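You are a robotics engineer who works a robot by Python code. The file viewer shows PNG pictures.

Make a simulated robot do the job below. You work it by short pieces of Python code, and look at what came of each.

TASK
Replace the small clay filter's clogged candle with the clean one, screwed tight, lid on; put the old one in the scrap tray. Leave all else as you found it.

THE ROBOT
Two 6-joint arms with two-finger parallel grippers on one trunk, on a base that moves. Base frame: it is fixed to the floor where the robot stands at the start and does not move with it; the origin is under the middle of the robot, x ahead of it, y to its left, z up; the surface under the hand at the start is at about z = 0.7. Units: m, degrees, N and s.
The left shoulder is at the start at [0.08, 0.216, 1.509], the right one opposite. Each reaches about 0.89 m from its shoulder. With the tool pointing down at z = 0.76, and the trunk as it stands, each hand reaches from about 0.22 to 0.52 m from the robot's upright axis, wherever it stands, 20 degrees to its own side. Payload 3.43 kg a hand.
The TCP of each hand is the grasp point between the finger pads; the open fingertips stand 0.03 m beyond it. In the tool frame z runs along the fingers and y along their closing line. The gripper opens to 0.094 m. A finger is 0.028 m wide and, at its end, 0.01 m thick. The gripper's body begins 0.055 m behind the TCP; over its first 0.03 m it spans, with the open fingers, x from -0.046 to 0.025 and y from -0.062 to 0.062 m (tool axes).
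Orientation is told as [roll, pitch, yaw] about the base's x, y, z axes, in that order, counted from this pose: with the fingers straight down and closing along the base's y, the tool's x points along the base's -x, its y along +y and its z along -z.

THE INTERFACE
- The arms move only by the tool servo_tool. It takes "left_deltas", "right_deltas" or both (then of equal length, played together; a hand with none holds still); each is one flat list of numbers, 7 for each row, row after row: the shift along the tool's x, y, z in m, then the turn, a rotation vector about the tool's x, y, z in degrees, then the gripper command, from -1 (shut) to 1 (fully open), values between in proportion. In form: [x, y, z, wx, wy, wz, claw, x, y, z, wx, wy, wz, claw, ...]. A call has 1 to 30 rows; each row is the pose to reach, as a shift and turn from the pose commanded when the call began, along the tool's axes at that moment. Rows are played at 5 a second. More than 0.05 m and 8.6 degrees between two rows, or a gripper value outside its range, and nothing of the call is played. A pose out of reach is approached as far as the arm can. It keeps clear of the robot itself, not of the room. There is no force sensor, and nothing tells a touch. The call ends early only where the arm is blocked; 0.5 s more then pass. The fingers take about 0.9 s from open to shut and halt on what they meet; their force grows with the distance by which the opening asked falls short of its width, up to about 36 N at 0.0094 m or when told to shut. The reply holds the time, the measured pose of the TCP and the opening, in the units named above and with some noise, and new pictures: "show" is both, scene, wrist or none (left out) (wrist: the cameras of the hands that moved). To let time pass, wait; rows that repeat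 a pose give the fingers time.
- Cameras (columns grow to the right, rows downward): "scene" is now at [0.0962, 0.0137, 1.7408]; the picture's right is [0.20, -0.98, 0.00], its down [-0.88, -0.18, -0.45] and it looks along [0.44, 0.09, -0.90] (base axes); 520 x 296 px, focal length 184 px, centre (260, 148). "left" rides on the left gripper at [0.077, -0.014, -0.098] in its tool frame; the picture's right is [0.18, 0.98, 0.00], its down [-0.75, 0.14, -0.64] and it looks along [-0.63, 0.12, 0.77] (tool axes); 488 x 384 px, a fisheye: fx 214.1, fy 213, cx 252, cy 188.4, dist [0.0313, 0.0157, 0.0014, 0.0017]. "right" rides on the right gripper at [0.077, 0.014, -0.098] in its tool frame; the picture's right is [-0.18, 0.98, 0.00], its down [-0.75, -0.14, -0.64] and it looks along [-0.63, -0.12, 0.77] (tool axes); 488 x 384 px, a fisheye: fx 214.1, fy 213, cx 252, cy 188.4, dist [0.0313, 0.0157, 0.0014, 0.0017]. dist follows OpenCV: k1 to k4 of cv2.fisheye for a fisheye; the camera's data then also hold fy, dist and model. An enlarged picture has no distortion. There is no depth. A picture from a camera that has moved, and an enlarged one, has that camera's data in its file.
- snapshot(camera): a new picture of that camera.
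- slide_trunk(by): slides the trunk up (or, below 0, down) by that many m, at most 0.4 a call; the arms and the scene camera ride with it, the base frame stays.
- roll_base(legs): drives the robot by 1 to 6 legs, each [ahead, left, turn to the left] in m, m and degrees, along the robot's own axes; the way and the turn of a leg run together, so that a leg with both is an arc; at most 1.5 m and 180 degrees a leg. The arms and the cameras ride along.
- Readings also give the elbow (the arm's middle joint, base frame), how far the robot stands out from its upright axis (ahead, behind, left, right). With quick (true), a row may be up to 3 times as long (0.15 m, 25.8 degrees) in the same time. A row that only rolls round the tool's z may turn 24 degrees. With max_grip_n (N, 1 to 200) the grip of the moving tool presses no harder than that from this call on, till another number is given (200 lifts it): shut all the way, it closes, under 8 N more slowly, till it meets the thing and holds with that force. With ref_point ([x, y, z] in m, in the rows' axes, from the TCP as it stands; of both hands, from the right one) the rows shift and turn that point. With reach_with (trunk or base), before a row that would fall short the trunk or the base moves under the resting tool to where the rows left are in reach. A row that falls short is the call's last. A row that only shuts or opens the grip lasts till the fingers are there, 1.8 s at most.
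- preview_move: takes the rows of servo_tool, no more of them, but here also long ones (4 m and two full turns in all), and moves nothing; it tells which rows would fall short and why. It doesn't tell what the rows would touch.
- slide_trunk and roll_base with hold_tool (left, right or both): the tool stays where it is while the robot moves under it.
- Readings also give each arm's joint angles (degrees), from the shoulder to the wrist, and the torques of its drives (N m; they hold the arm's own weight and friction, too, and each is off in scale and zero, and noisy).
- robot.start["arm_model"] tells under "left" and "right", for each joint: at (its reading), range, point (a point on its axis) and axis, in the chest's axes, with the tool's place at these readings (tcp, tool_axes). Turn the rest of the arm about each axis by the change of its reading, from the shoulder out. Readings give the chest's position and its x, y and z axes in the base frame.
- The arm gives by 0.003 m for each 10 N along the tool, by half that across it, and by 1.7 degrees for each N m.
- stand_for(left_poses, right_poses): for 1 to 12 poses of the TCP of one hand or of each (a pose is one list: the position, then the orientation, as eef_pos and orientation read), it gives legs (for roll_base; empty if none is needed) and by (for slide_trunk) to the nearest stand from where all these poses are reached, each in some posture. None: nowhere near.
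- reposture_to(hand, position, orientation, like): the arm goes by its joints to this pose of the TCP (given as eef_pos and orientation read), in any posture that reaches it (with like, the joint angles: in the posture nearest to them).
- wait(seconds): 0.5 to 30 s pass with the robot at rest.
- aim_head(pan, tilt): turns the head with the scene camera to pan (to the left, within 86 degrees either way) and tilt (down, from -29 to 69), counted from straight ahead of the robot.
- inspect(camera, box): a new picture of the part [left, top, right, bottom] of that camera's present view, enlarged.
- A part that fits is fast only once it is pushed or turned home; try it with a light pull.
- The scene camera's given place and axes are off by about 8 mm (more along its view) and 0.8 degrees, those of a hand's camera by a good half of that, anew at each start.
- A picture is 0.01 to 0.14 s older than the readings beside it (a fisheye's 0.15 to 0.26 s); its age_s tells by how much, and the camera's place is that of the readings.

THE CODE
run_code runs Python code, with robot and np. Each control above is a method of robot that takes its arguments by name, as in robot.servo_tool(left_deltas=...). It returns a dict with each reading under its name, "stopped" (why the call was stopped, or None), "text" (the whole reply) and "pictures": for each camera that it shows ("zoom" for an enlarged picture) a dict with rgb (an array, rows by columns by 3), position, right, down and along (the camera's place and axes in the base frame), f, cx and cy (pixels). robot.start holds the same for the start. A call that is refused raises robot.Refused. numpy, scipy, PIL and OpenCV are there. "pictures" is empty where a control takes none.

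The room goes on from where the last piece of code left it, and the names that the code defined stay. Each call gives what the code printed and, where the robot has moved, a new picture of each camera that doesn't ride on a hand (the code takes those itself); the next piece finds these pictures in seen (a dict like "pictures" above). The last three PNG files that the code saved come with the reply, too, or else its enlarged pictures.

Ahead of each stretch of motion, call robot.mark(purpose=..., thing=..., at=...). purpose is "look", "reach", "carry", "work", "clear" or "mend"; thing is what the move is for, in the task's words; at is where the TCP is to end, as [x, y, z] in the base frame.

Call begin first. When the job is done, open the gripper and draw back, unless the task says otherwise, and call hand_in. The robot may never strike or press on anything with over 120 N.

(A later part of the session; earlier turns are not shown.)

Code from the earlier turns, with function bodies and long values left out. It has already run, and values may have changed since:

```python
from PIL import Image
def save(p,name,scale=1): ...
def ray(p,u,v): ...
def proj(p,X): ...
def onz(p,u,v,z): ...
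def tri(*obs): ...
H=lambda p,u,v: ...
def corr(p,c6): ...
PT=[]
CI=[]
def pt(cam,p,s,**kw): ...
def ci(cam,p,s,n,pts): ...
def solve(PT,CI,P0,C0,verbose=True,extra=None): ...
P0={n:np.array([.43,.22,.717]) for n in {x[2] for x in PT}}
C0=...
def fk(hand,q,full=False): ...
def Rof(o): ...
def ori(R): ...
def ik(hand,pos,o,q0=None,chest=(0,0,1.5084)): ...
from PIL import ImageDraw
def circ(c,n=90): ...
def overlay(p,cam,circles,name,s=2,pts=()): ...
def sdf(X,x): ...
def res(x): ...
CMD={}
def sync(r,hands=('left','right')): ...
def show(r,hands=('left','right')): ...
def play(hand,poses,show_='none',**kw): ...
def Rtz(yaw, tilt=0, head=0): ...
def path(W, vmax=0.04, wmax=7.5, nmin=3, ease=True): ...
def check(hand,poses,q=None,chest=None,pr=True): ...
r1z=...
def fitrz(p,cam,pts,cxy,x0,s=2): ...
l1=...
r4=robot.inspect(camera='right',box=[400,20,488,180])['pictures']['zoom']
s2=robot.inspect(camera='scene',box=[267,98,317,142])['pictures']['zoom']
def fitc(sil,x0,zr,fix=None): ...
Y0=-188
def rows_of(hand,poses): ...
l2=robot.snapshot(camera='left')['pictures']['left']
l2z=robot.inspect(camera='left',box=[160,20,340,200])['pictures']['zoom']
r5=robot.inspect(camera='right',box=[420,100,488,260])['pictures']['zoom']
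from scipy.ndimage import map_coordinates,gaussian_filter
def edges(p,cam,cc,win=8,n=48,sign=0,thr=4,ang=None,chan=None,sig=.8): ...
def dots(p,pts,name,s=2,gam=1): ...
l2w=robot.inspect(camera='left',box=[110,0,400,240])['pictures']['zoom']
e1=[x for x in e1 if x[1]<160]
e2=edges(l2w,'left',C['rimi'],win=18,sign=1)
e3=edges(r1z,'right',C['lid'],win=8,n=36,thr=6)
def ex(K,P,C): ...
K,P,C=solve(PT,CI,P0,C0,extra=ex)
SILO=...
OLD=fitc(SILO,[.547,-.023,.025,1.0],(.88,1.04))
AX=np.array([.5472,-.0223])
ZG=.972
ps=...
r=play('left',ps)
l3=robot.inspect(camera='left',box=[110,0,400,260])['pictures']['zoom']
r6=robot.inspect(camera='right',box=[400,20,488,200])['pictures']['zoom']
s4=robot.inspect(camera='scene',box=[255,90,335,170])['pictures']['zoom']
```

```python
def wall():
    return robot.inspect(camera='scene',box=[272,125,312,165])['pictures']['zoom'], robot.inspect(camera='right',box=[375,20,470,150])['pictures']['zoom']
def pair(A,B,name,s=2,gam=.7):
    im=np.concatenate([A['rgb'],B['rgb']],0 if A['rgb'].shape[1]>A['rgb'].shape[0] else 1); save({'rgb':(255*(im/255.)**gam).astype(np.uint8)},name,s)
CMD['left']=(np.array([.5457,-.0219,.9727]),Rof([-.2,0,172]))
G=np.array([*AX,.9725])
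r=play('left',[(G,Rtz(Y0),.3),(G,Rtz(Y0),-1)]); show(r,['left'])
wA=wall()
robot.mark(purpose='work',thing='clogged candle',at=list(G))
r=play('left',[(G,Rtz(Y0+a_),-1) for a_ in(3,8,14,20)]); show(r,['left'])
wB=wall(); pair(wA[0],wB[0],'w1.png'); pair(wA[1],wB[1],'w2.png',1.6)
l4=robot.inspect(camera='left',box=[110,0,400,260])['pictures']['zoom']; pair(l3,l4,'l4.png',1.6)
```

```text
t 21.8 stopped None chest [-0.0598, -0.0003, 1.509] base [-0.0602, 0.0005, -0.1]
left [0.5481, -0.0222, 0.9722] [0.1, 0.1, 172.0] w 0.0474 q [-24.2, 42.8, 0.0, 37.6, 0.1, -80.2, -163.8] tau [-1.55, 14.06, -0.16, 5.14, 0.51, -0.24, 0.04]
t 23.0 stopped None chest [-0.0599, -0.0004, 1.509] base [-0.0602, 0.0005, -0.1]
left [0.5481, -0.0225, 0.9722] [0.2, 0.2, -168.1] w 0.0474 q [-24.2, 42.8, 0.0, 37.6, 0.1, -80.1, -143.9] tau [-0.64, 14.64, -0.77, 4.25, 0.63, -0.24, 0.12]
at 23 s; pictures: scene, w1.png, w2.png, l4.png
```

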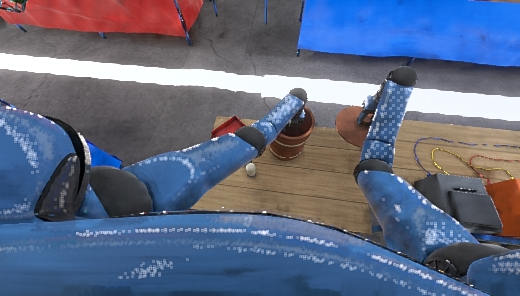

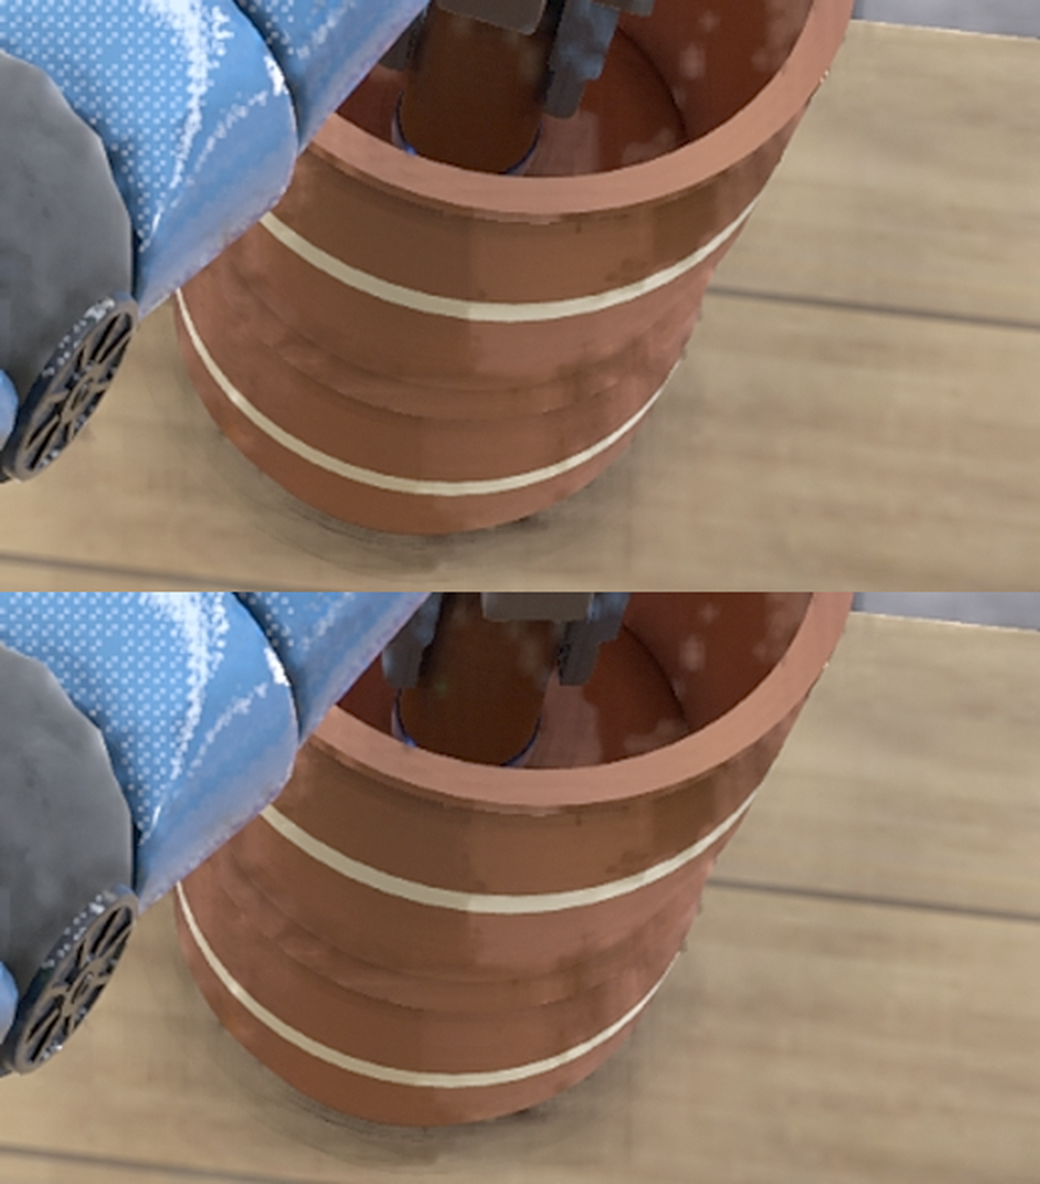

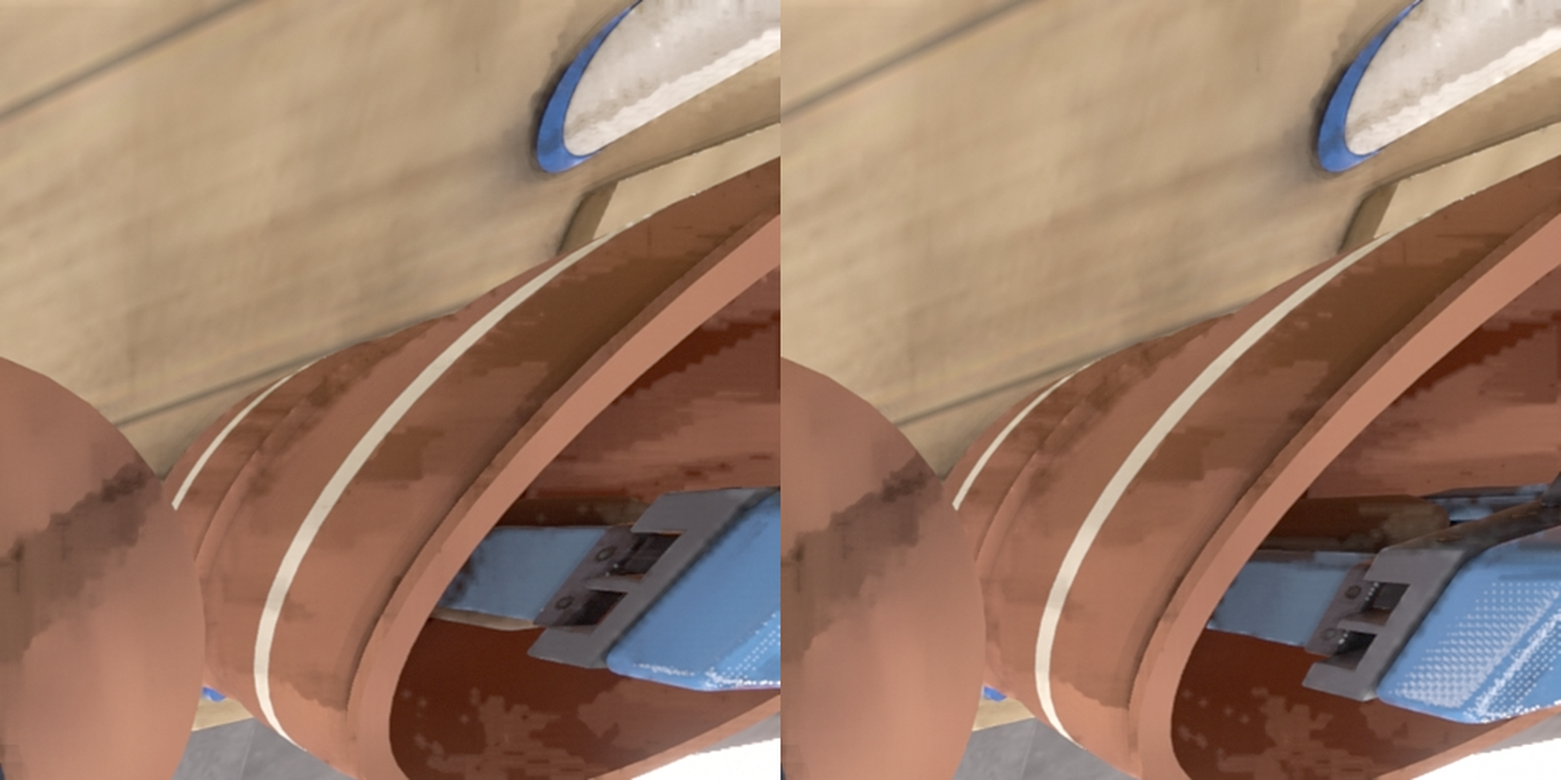

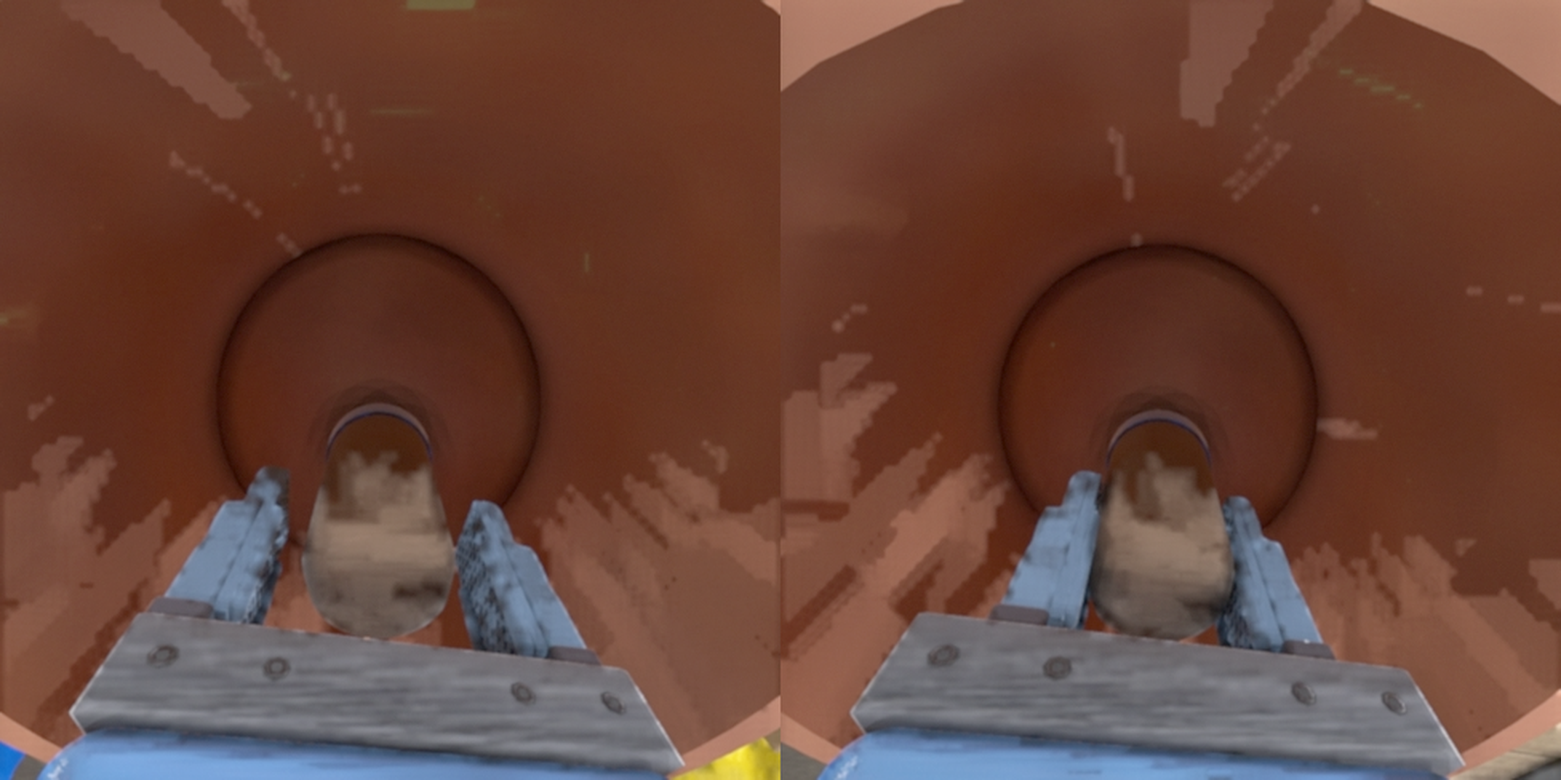

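```python
def twist(y0,y1,z0,z1,step=15,g_=-1,xy=None,**kw):
    n=max(2,int(np.ceil(abs(y1-y0)/step))+1); v=np.ones(n); v[0]=v[-1]=.5; u=np.cumsum(v)/v.sum(); xy=AX if xy is None else xy
    return play('left',[(np.array([*xy,z0+(z1-z0)*a_]),Rtz(y0+(y1-y0)*a_),g_) for a_ in u],**kw)
r=twist(Y0+20,-20,.9725,.974); show(r,['left'])
l5=robot.inspect(camera='left',box=[190,90,320,220])['pictures']['zoom']; 
wC=wall(); pair(wA[0],wC[0],'w1.png'); pair(l5,l5,'l5.png',1.6)
```

```text
t 25.5 stopped None chest [-0.0583, -0.0006, 1.5096] base [-0.0602, 0.0005, -0.1]
left [0.5504, -0.0244, 0.9738] [0.2, 0.0, -19.6] w 0.0474 q [-24.3, 42.9, 0.0, 37.7, -0.2, -80.4, 4.6] tau [-0.62, 13.61, -0.77, 3.79, 0.72, -0.9, 0.03]
at 25 s; pictures: scene, w1.png, l5.png
```

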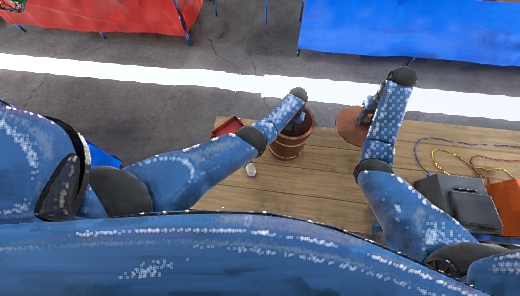

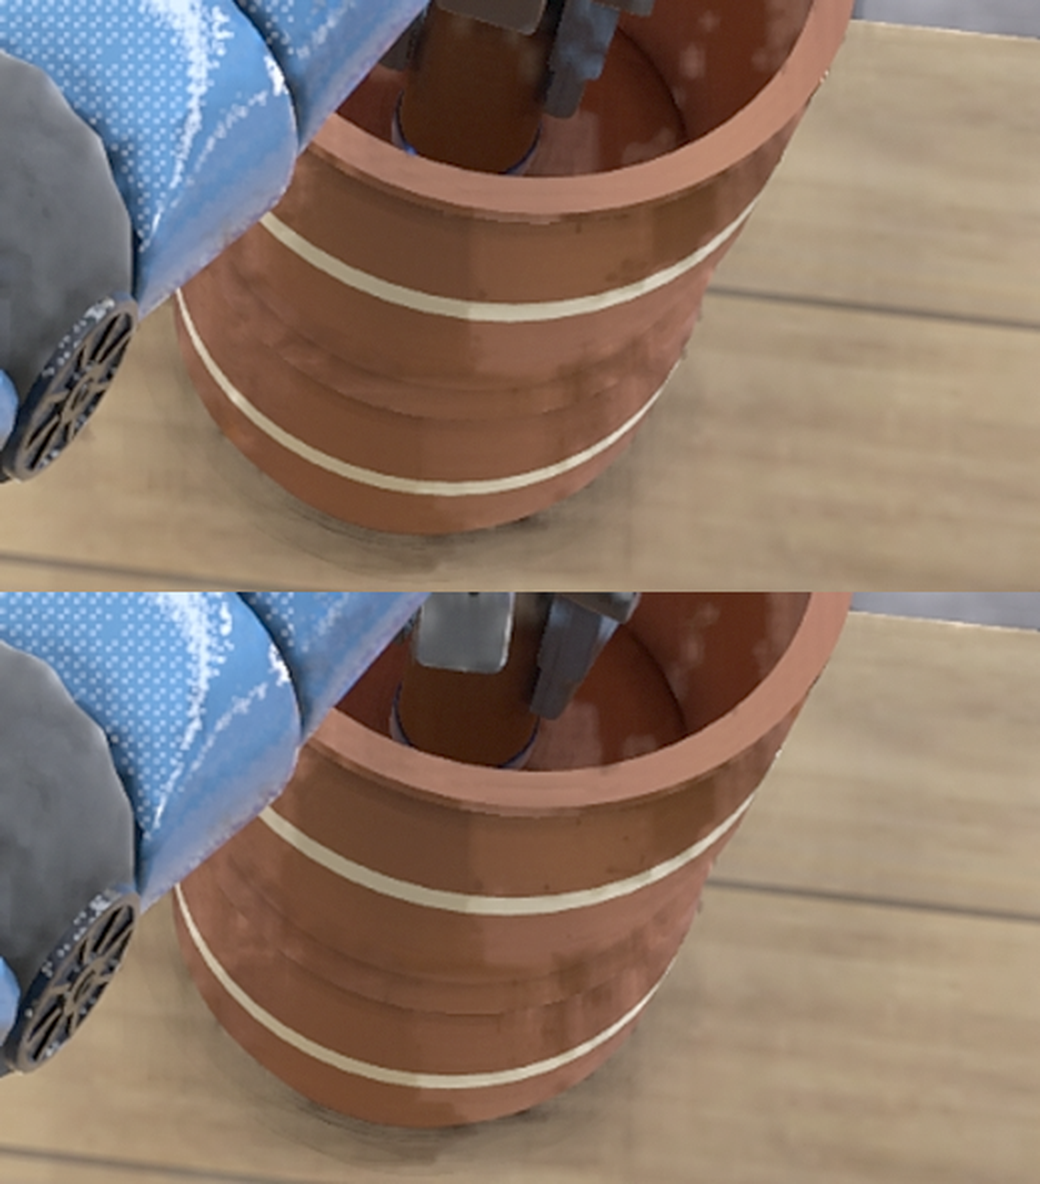

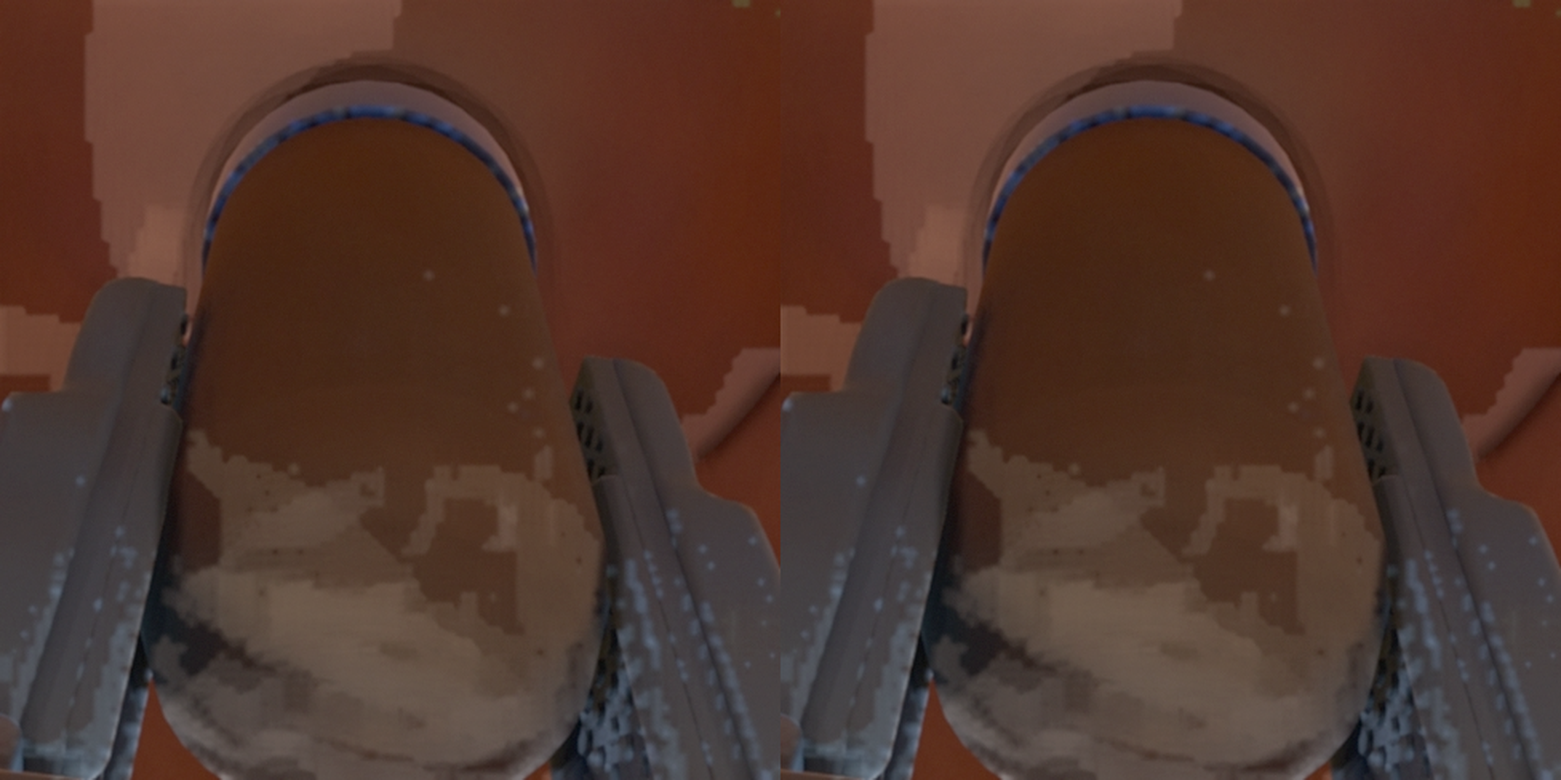

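```python
pair(wA[1],wC[1],'w2.png',1.6)
r7=robot.inspect(camera='right',box=[400,20,488,200])['pictures']['zoom']; pair(r6,r7,'w3.png',1.6)
wC2=wall(); pair(wC[0],wC2[0],'w1.png')
```

```text
at 25 s; pictures: w2.png, w3.png, w1.png
```

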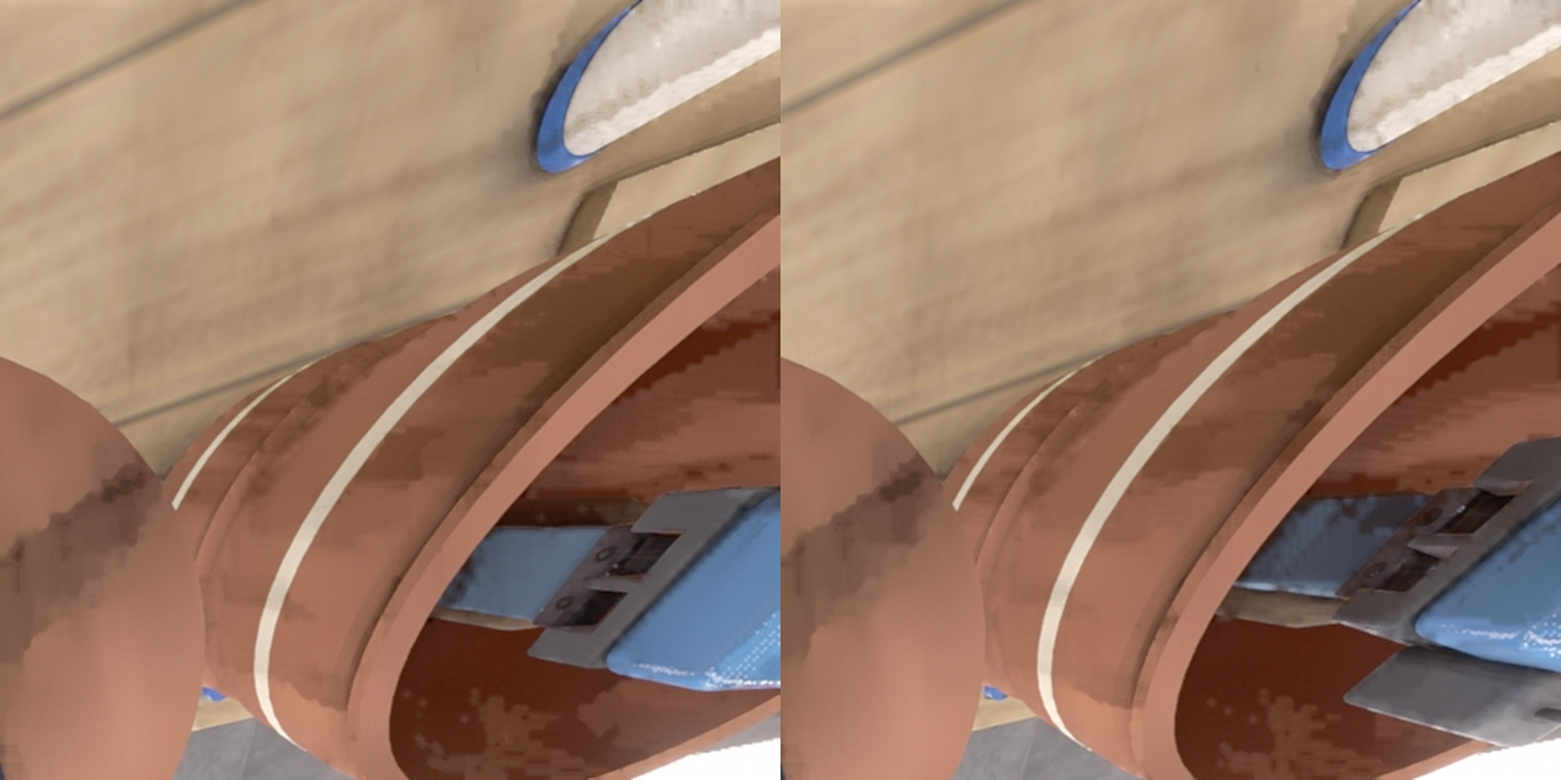

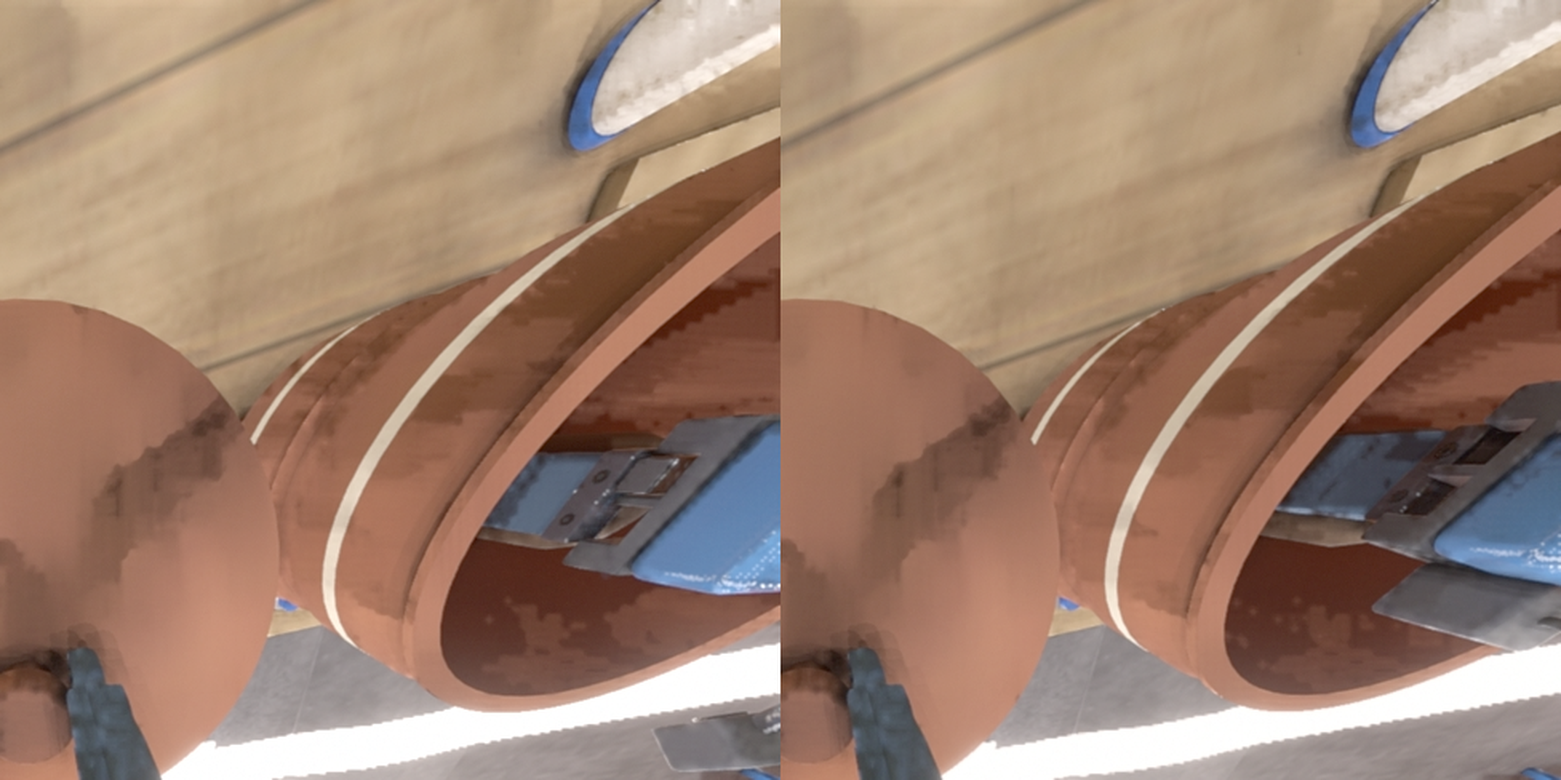

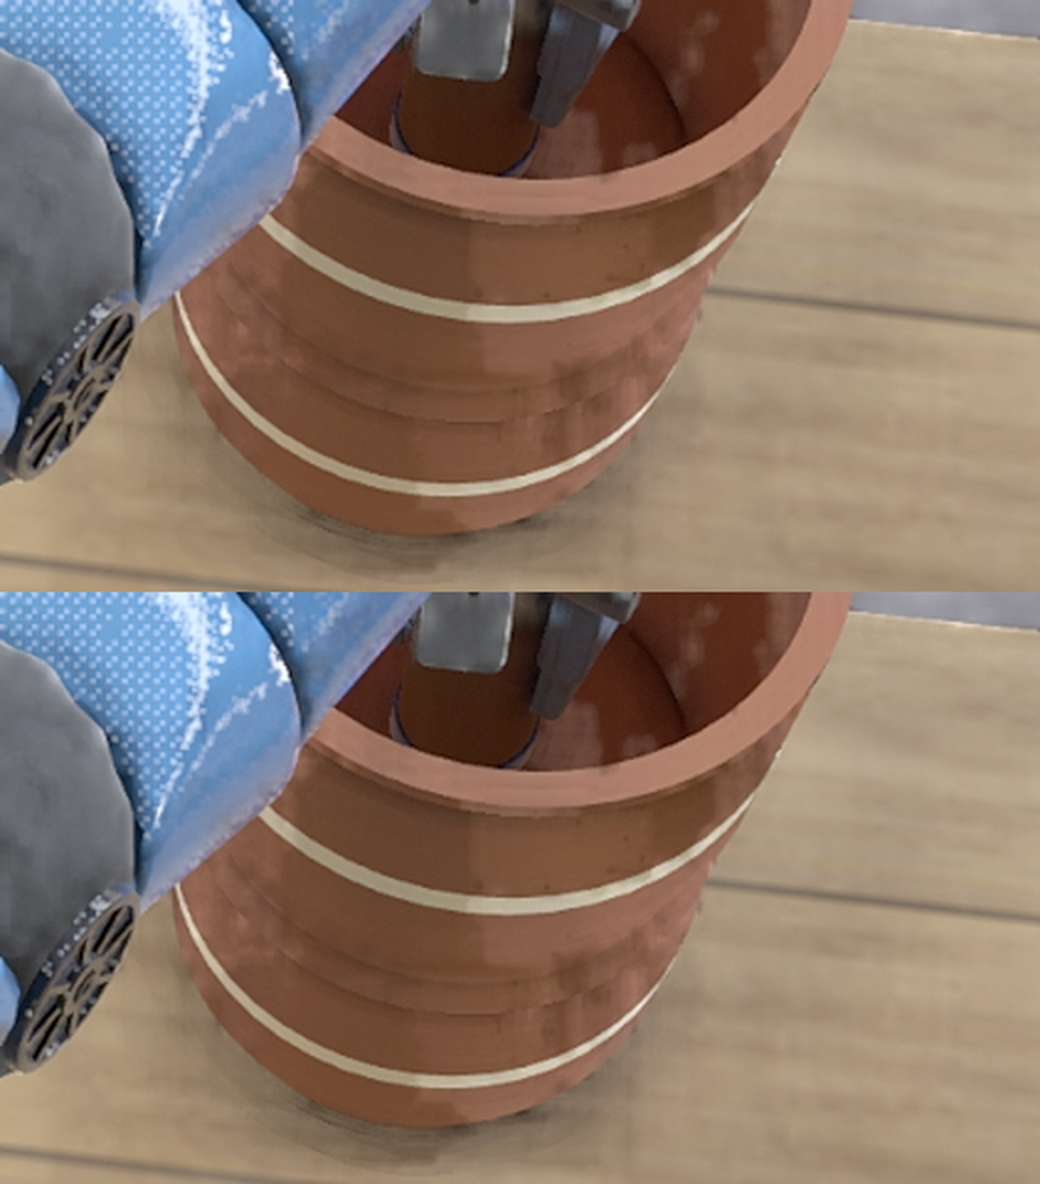

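```python
r=twist(-20,140,.974,.9757,xy=AX+[.0005,-.0003]); show(r,['left'])
l6=robot.inspect(camera='left',box=[190,90,320,220])['pictures']['zoom']
r=play('left',[(np.array([*(AX+[.0005,-.0003]),z_]),Rtz(140),-1) for z_ in(.977,.9787)]); show(r,['left'])
l7=robot.inspect(camera='left',box=[190,90,320,220])['pictures']['zoom']; pair(l6,l7,'l5.png',1.6)
wD=wall(); pair(wA[1],wD[1],'w2.png',1.6)
```

```text
t 28.2 stopped None chest [-0.0611, -0.0003, 1.5085] base [-0.0603, 0.0005, -0.1]
left [0.5478, -0.0227, 0.9729] [0.2, 0.1, 139.8] w 0.0474 q [-24.1, 42.8, 0.0, 37.9, 0.2, -80.6, 163.9] tau [-0.75, 15.74, -0.58, 6.4, 0.31, -0.15, -0.03]
t 28.7 stopped None chest [-0.0604, -0.0011, 1.5094] base [-0.0603, 0.0005, -0.1]
left [0.5478, -0.0227, 0.9729] [0.2, 0.1, 139.8] w 0.0474 q [-24.1, 42.4, 0.0, 38.6, 0.2, -81.0, 163.9] tau [-0.26, 18.97, -0.31, 8.68, 0.21, -0.22, -0.04]
at 29 s; pictures: scene, l5.png, w2.png
```

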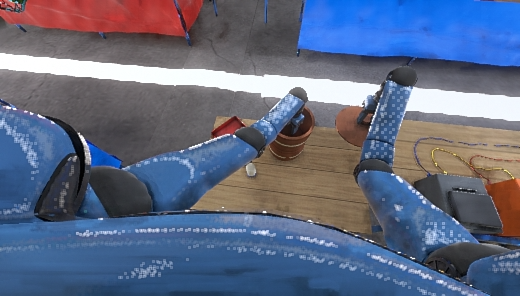

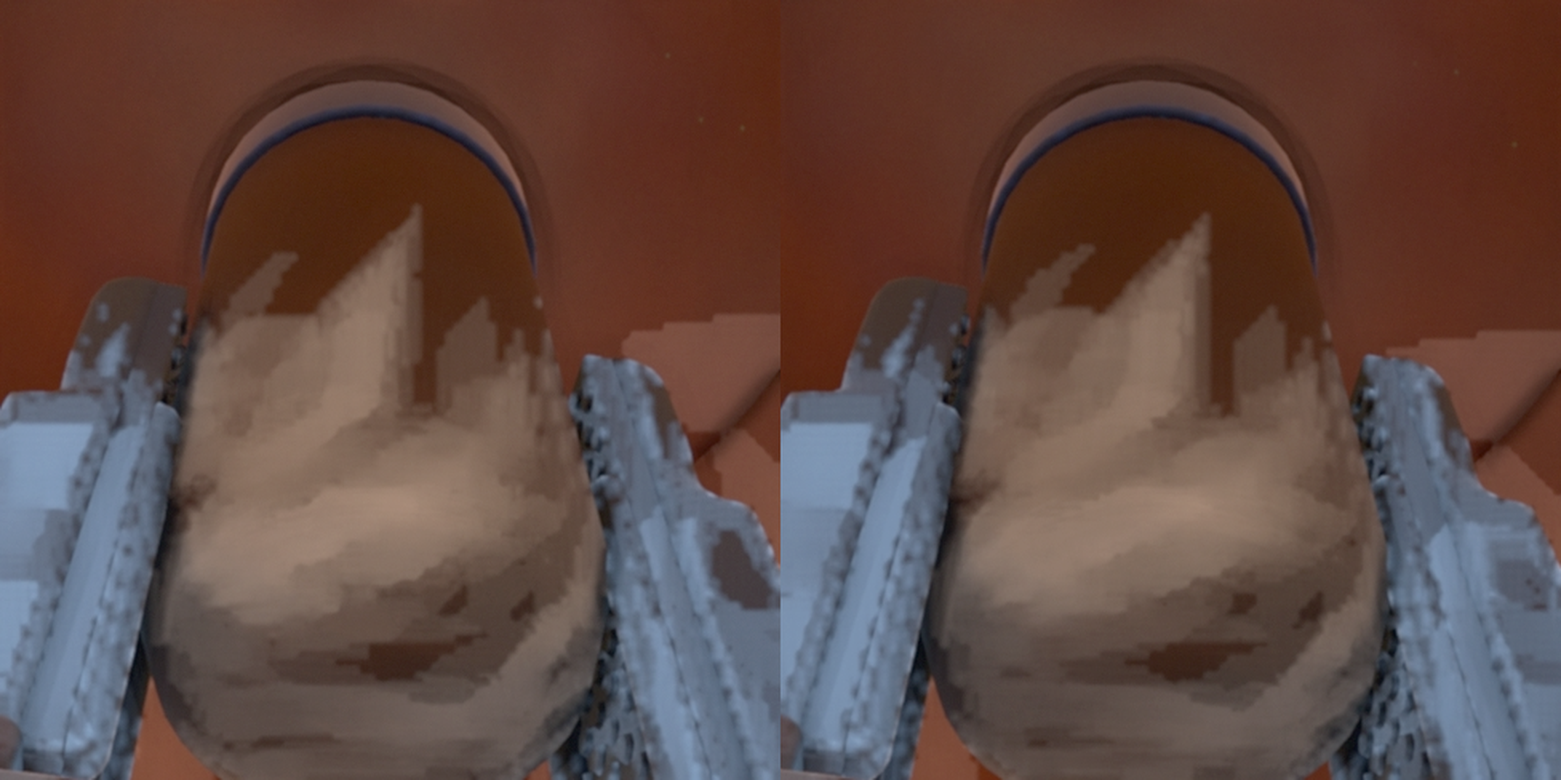

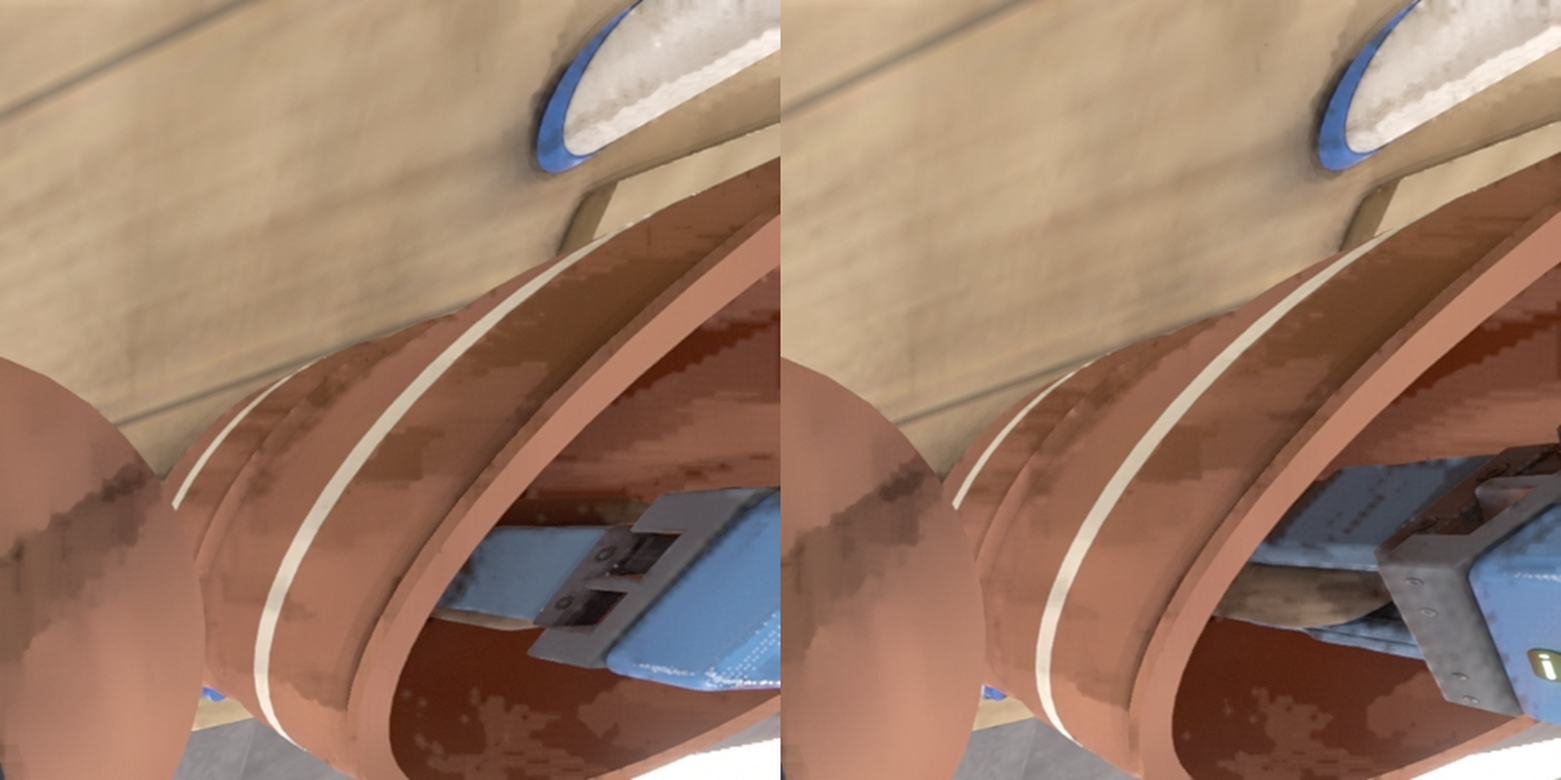

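```python
l8=robot.inspect(camera='left',box=[110,0,400,260])['pictures']['zoom']; pair(l4,l8,'a1.png',1.6)
l9=robot.inspect(camera='left',box=[20,0,470,200])['pictures']['zoom']; pair(l9,l9,'a2.png',1.6)
def rimprof(p,cam,cc,win,sign=1,n=1440):
    q=corr(p,K[cam]); E=edges(p,cam,cc,win=win,n=n,sign=sign,thr=3)
    X=np.array([onz(q,u,v,cc[2]) for u,v in E]); w=X[:,:2]-cc[:2]
    return np.degrees(np.arctan2(w[:,1],w[:,0])),np.hypot(*w.T)*1000
import matplotlib; matplotlib.use('Agg'); import matplotlib.pyplot as plt
fig,axs=plt.subplots(5,1,figsize=(14,11))
for ax_,(n,p,win) in zip(axs,[('l2z',l2z,10),('l2w',l2w,6),('l4',l4,20),('l8',l8,20),('l9',l9,20)]):
    an,rr=rimprof(p,'left',C['rimi'],win); ax_.plot(an,rr,'.',ms=2); ax_.set_title(n); ax_.set_xlim(-90,90); ax_.set_ylim(91,96); ax_.set_xticks(np.arange(-90,91,7.5)); ax_.grid()
plt.tight_layout(); plt.savefig('a3.png')
```

```text
Traceback (most recent call last):
  File "code29", line 8, in <module>
    import matplotlib; matplotlib.use('Agg'); import matplotlib.pyplot as plt
    ^^^^^^^^^^^^^^^^^
ModuleNotFoundError: No module named 'matplotlib'
at 29 s; pictures: a1.png, a2.png
```

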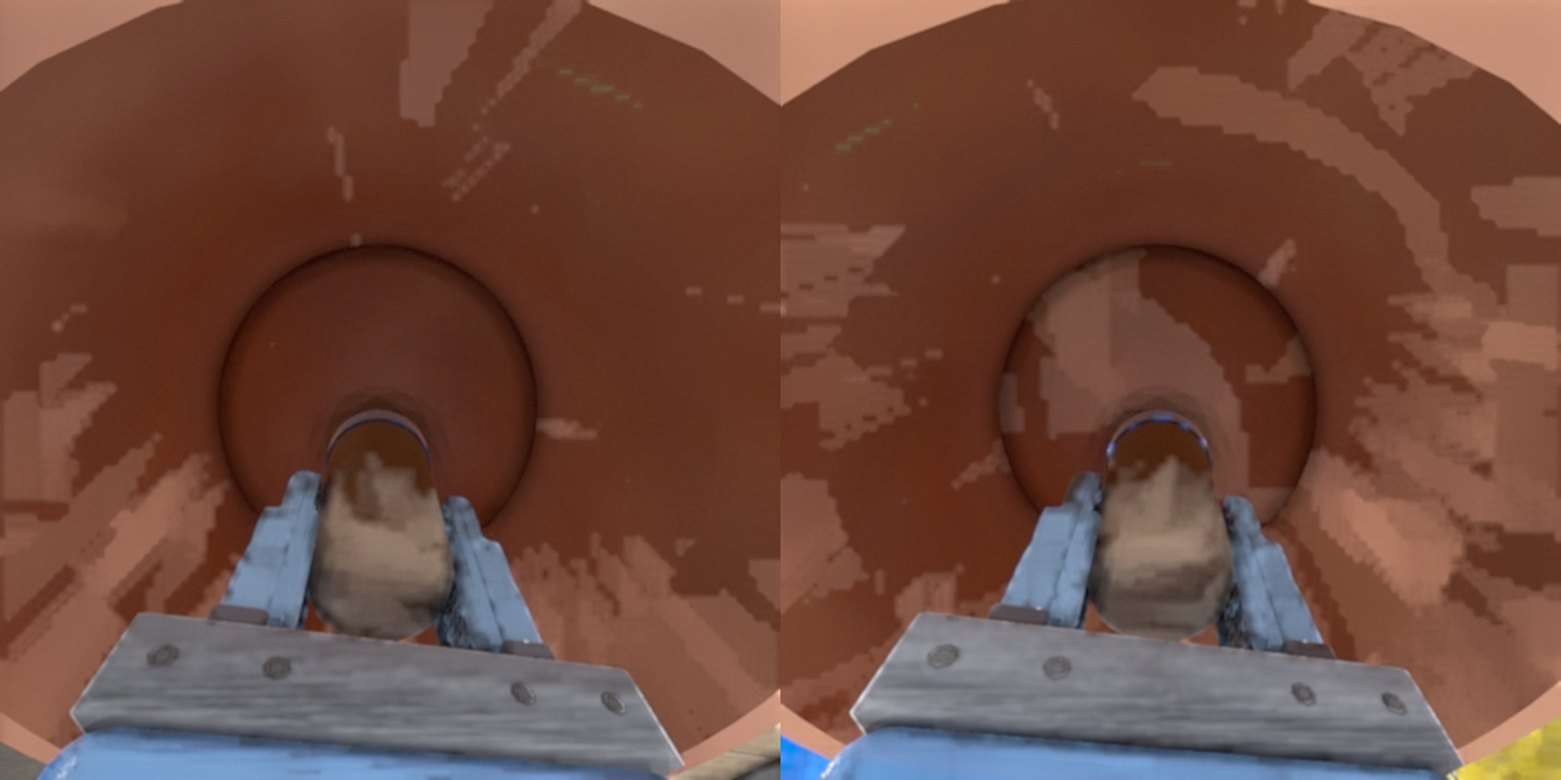

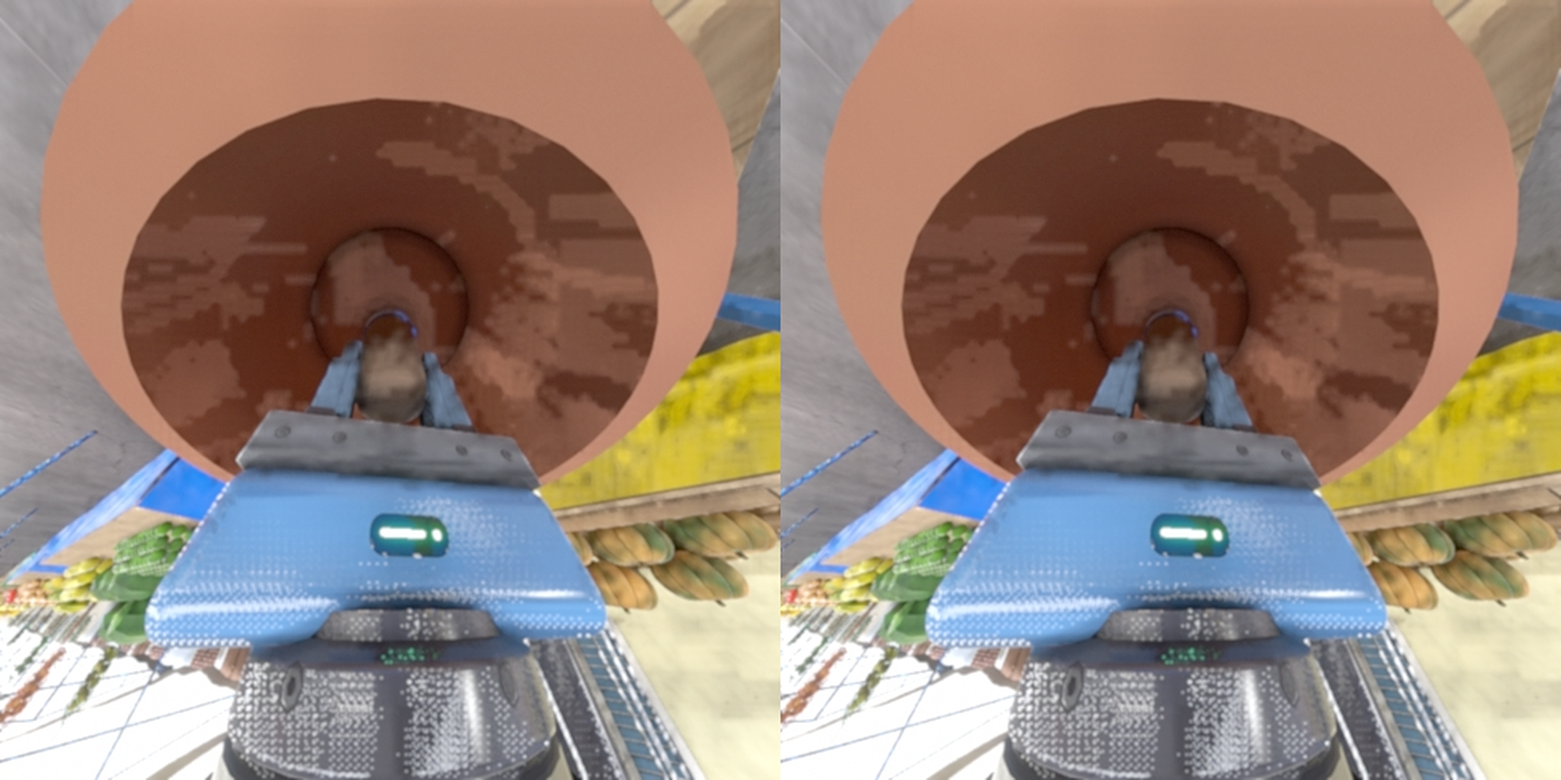

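```python
def rimprof(p,cam,cc,win,sign=1,n=1440):
    q=corr(p,K[cam]); E=edges(p,cam,cc,win=win,n=n,sign=sign,thr=3)
    X=np.array([onz(q,u,v,cc[2]) for u,v in E]); w=X[:,:2]-cc[:2]
    return np.degrees(np.arctan2(w[:,1],w[:,0])),np.hypot(*w.T)*1000
def phase(p,win,lo,hi,Ns=(32,36,40,48,64)):
    an,rr=rimprof(p,'left',C['rimi'],win); mid=(lo+hi)/2; an=(an-mid+180)%360-180+mid; m=(an>lo)&(an<hi); an,rr=an[m],rr[m]
    x=(an-mid)/(hi-lo); B=np.stack([x**k_ for k_ in range(6)],1); out=[]
    for N in Ns:
        A_=np.c_[B,np.cos(np.radians(an*N)),np.sin(np.radians(an*N))]; w=np.ones(len(an))
        for _ in range(4):
            co=np.linalg.lstsq(A_*w[:,None],rr*w,rcond=None)[0]; w=1/(1+((A_@co-rr)/.15)**2)
        out.append((N,round(float(np.hypot(*co[-2:])),3),round(float(np.degrees(np.arctan2(co[-1],co[-2]))/N%(360/N)),2)))
    return len(an),out
print('l2w',phase(l2w,6,-70,60)); print('l2z',phase(l2z,8,-70,60)); print('l4',phase(l4,14,-25,45)); print('l8',phase(l8,14,-75,-5)); print('l9',phase(l9,10,-100,20))
```

```text
l2w (521, [(32, 0.001, 4.85), (36, 0.003, 0.28), (40, 0.005, 3.48), (48, 0.009, 3.1), (64, 0.003, 3.21)])
l2z (154, [(32, 0.01, 10.79), (36, 0.003, 0.6), (40, 0.005, 6.88), (48, 0.029, 7.27), (64, 0.028, 0.52)])
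l4 (34, [(32, 0.773, 6.71), (36, 0.446, 9.95), (40, 0.276, 3.56), (48, 0.126, 1.52), (64, 0.042, 4.66)])
l8 (19, [(32, 265.745, 1.23), (36, 123.027, 6.54), (40, 62.516, 1.78), (48, 20.057, 2.15), (64, 3.801, 2.6)])
l9 (322, [(32, 0.006, 7.79), (36, 0.014, 6.89), (40, 0.012, 7.38), (48, 0.009, 2.29), (64, 0.015, 2.82)])
at 29 s; pictures: none, as the robot has not moved
```

```python
def ang(p,pts,s,z=None):
    q=corr(p,K['left']); o=[]
    for u,v in pts:
        w=onz(q,u/s,v/s,C['rimi'][2])[:2]-C['rimi'][:2]; o.append((round(float(np.degrees(np.arctan2(w[1],w[0]))),1),round(float(np.hypot(*w)),4)))
    return o
print('l4',ang(l4,[(42,62),(703,50)],1.6))
print('l8',ang(l8,[(90,49),(730,82)],1.6))
print('l9',ang(l9,[(197,162),(245,130),(305,108),(375,98),(447,103),(513,121),(570,152),(613,190),(644,237),(658,290)],1.6))
def crop(p,box,name,s=4,gam=.7):
    im=Image.fromarray((255*(p['rgb']/255.)**gam).astype(np.uint8)).crop(box); im.resize((im.width*s,im.height*s),Image.BICUBIC).save(name)
crop(l2w,(80,60,420,220),'a1.png'); crop(l4,(0,0,488,90),'a2.png',3); crop(l8,(0,0,488,90),'a3.png',3)
```

```text
l4 [(38.4, 0.0944), (6.5, 0.0947)]
l8 [(-16.0, 0.0953), (-47.5, 0.0951)]
l9 [(-9.6, 0.0951), (-15.8, 0.0953), (-22.0, 0.0953), (-28.5, 0.0952), (-35.0, 0.0951), (-41.5, 0.0951), (-48.3, 0.0949), (-55.3, 0.0948), (-63.4, 0.0947), (-72.8, 0.0945)]
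at 29 s; pictures: a1.png, a2.png, a3.png
```

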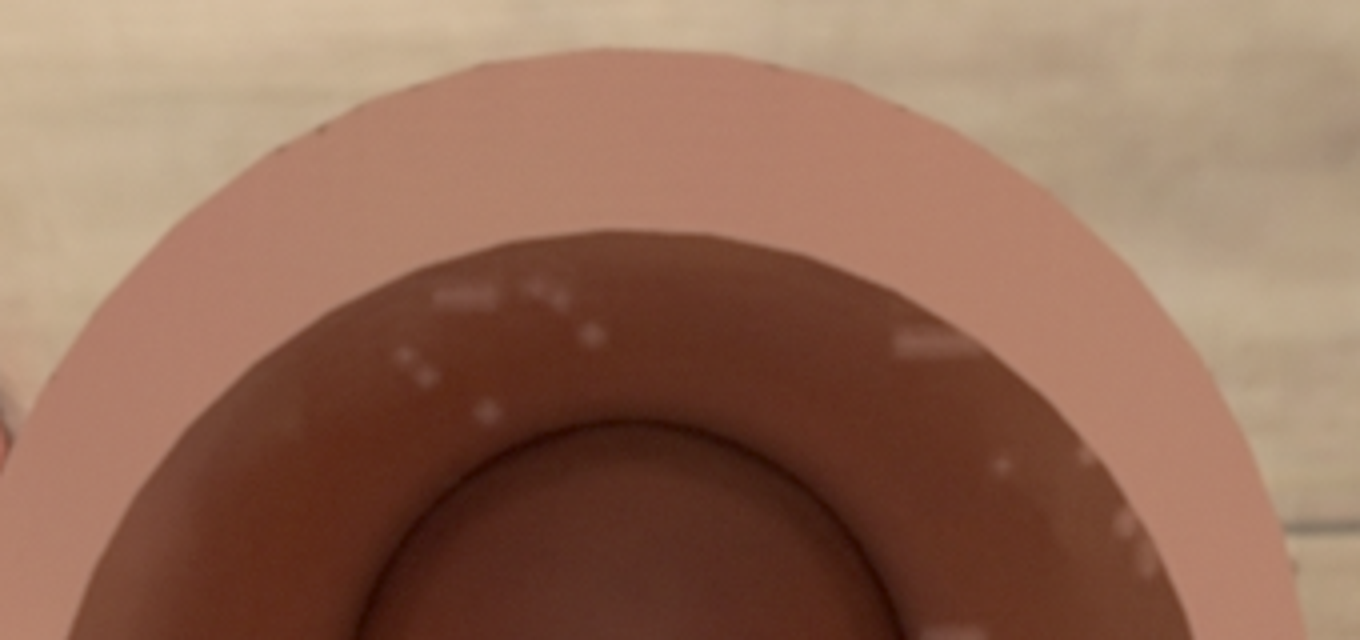

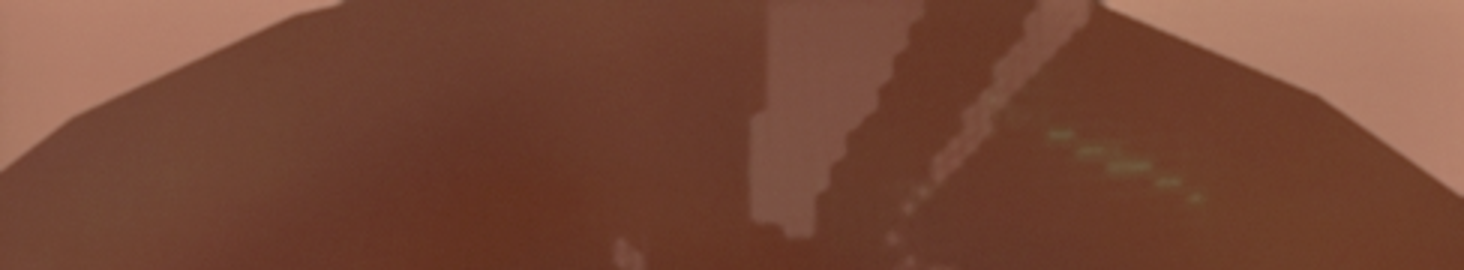

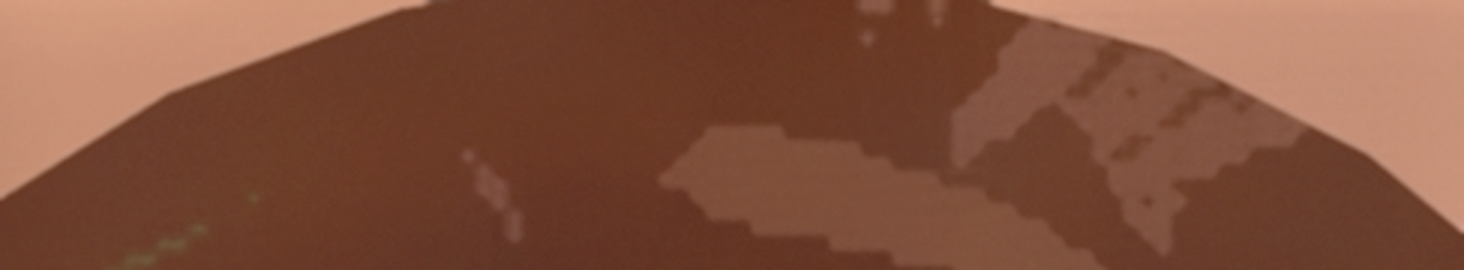

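```python
print('l2w',phase(l2w,6,-70,60,Ns=(56,)),'l2z',phase(l2z,8,-70,60,Ns=(56,)),'l9',phase(l9,10,-100,20,Ns=(56,)))
A0=AX+[.0005,-.0003]; AX=np.array([.5483,-.0229])
robot.mark(purpose='work',thing='clogged candle',at=[*AX,.973])
ps=[(np.array([*A0,.9735]),Rtz(140),-1),(np.array([*A0,.9735]),Rtz(140),.4)]
n=16; v=np.ones(n); v[0]=v[-1]=.5; u=np.cumsum(v)/v.sum()
ps+=[(np.array([*(A0+(AX-A0)*a_),.9735-.0005*a_]),Rtz(140+(Y0-140)*a_),.4) for a_ in u]
r=play('left',ps); show(r,['left'])
m1=robot.inspect(camera='left',box=[20,0,470,200])['pictures']['zoom']; print(phase(m1,10,-60,60,Ns=(56,)))
m2=robot.inspect(camera='left',box=[190,90,320,220])['pictures']['zoom']
overlay(m2,'left',[((*AX,.975,.025),'red'),((*AX,.895,.027),'cyan'),(C['floor'],'lime')],'a1.png');
```

```text
l2w (521, [(56, 0.056, 3.57)]) l2z (154, [(56, 0.058, 3.46)]) l9 (322, [(56, 0.047, 3.7)])
t 32.9 stopped None chest [-0.0609, -0.0007, 1.5085] base [-0.0602, 0.0005, -0.1]
left [0.5497, -0.0232, 0.9728] [0.2, -0.2, 171.8] w 0.0658 q [-24.1, 43.5, 0.0, 36.5, 0.2, -80.0, -164.1] tau [-0.16, 14.92, -0.79, 4.78, -0.03, 0.04, 0.05]
(475, [(56, 0.055, 4.36)])
at 33 s; pictures: scene, a1.png
```

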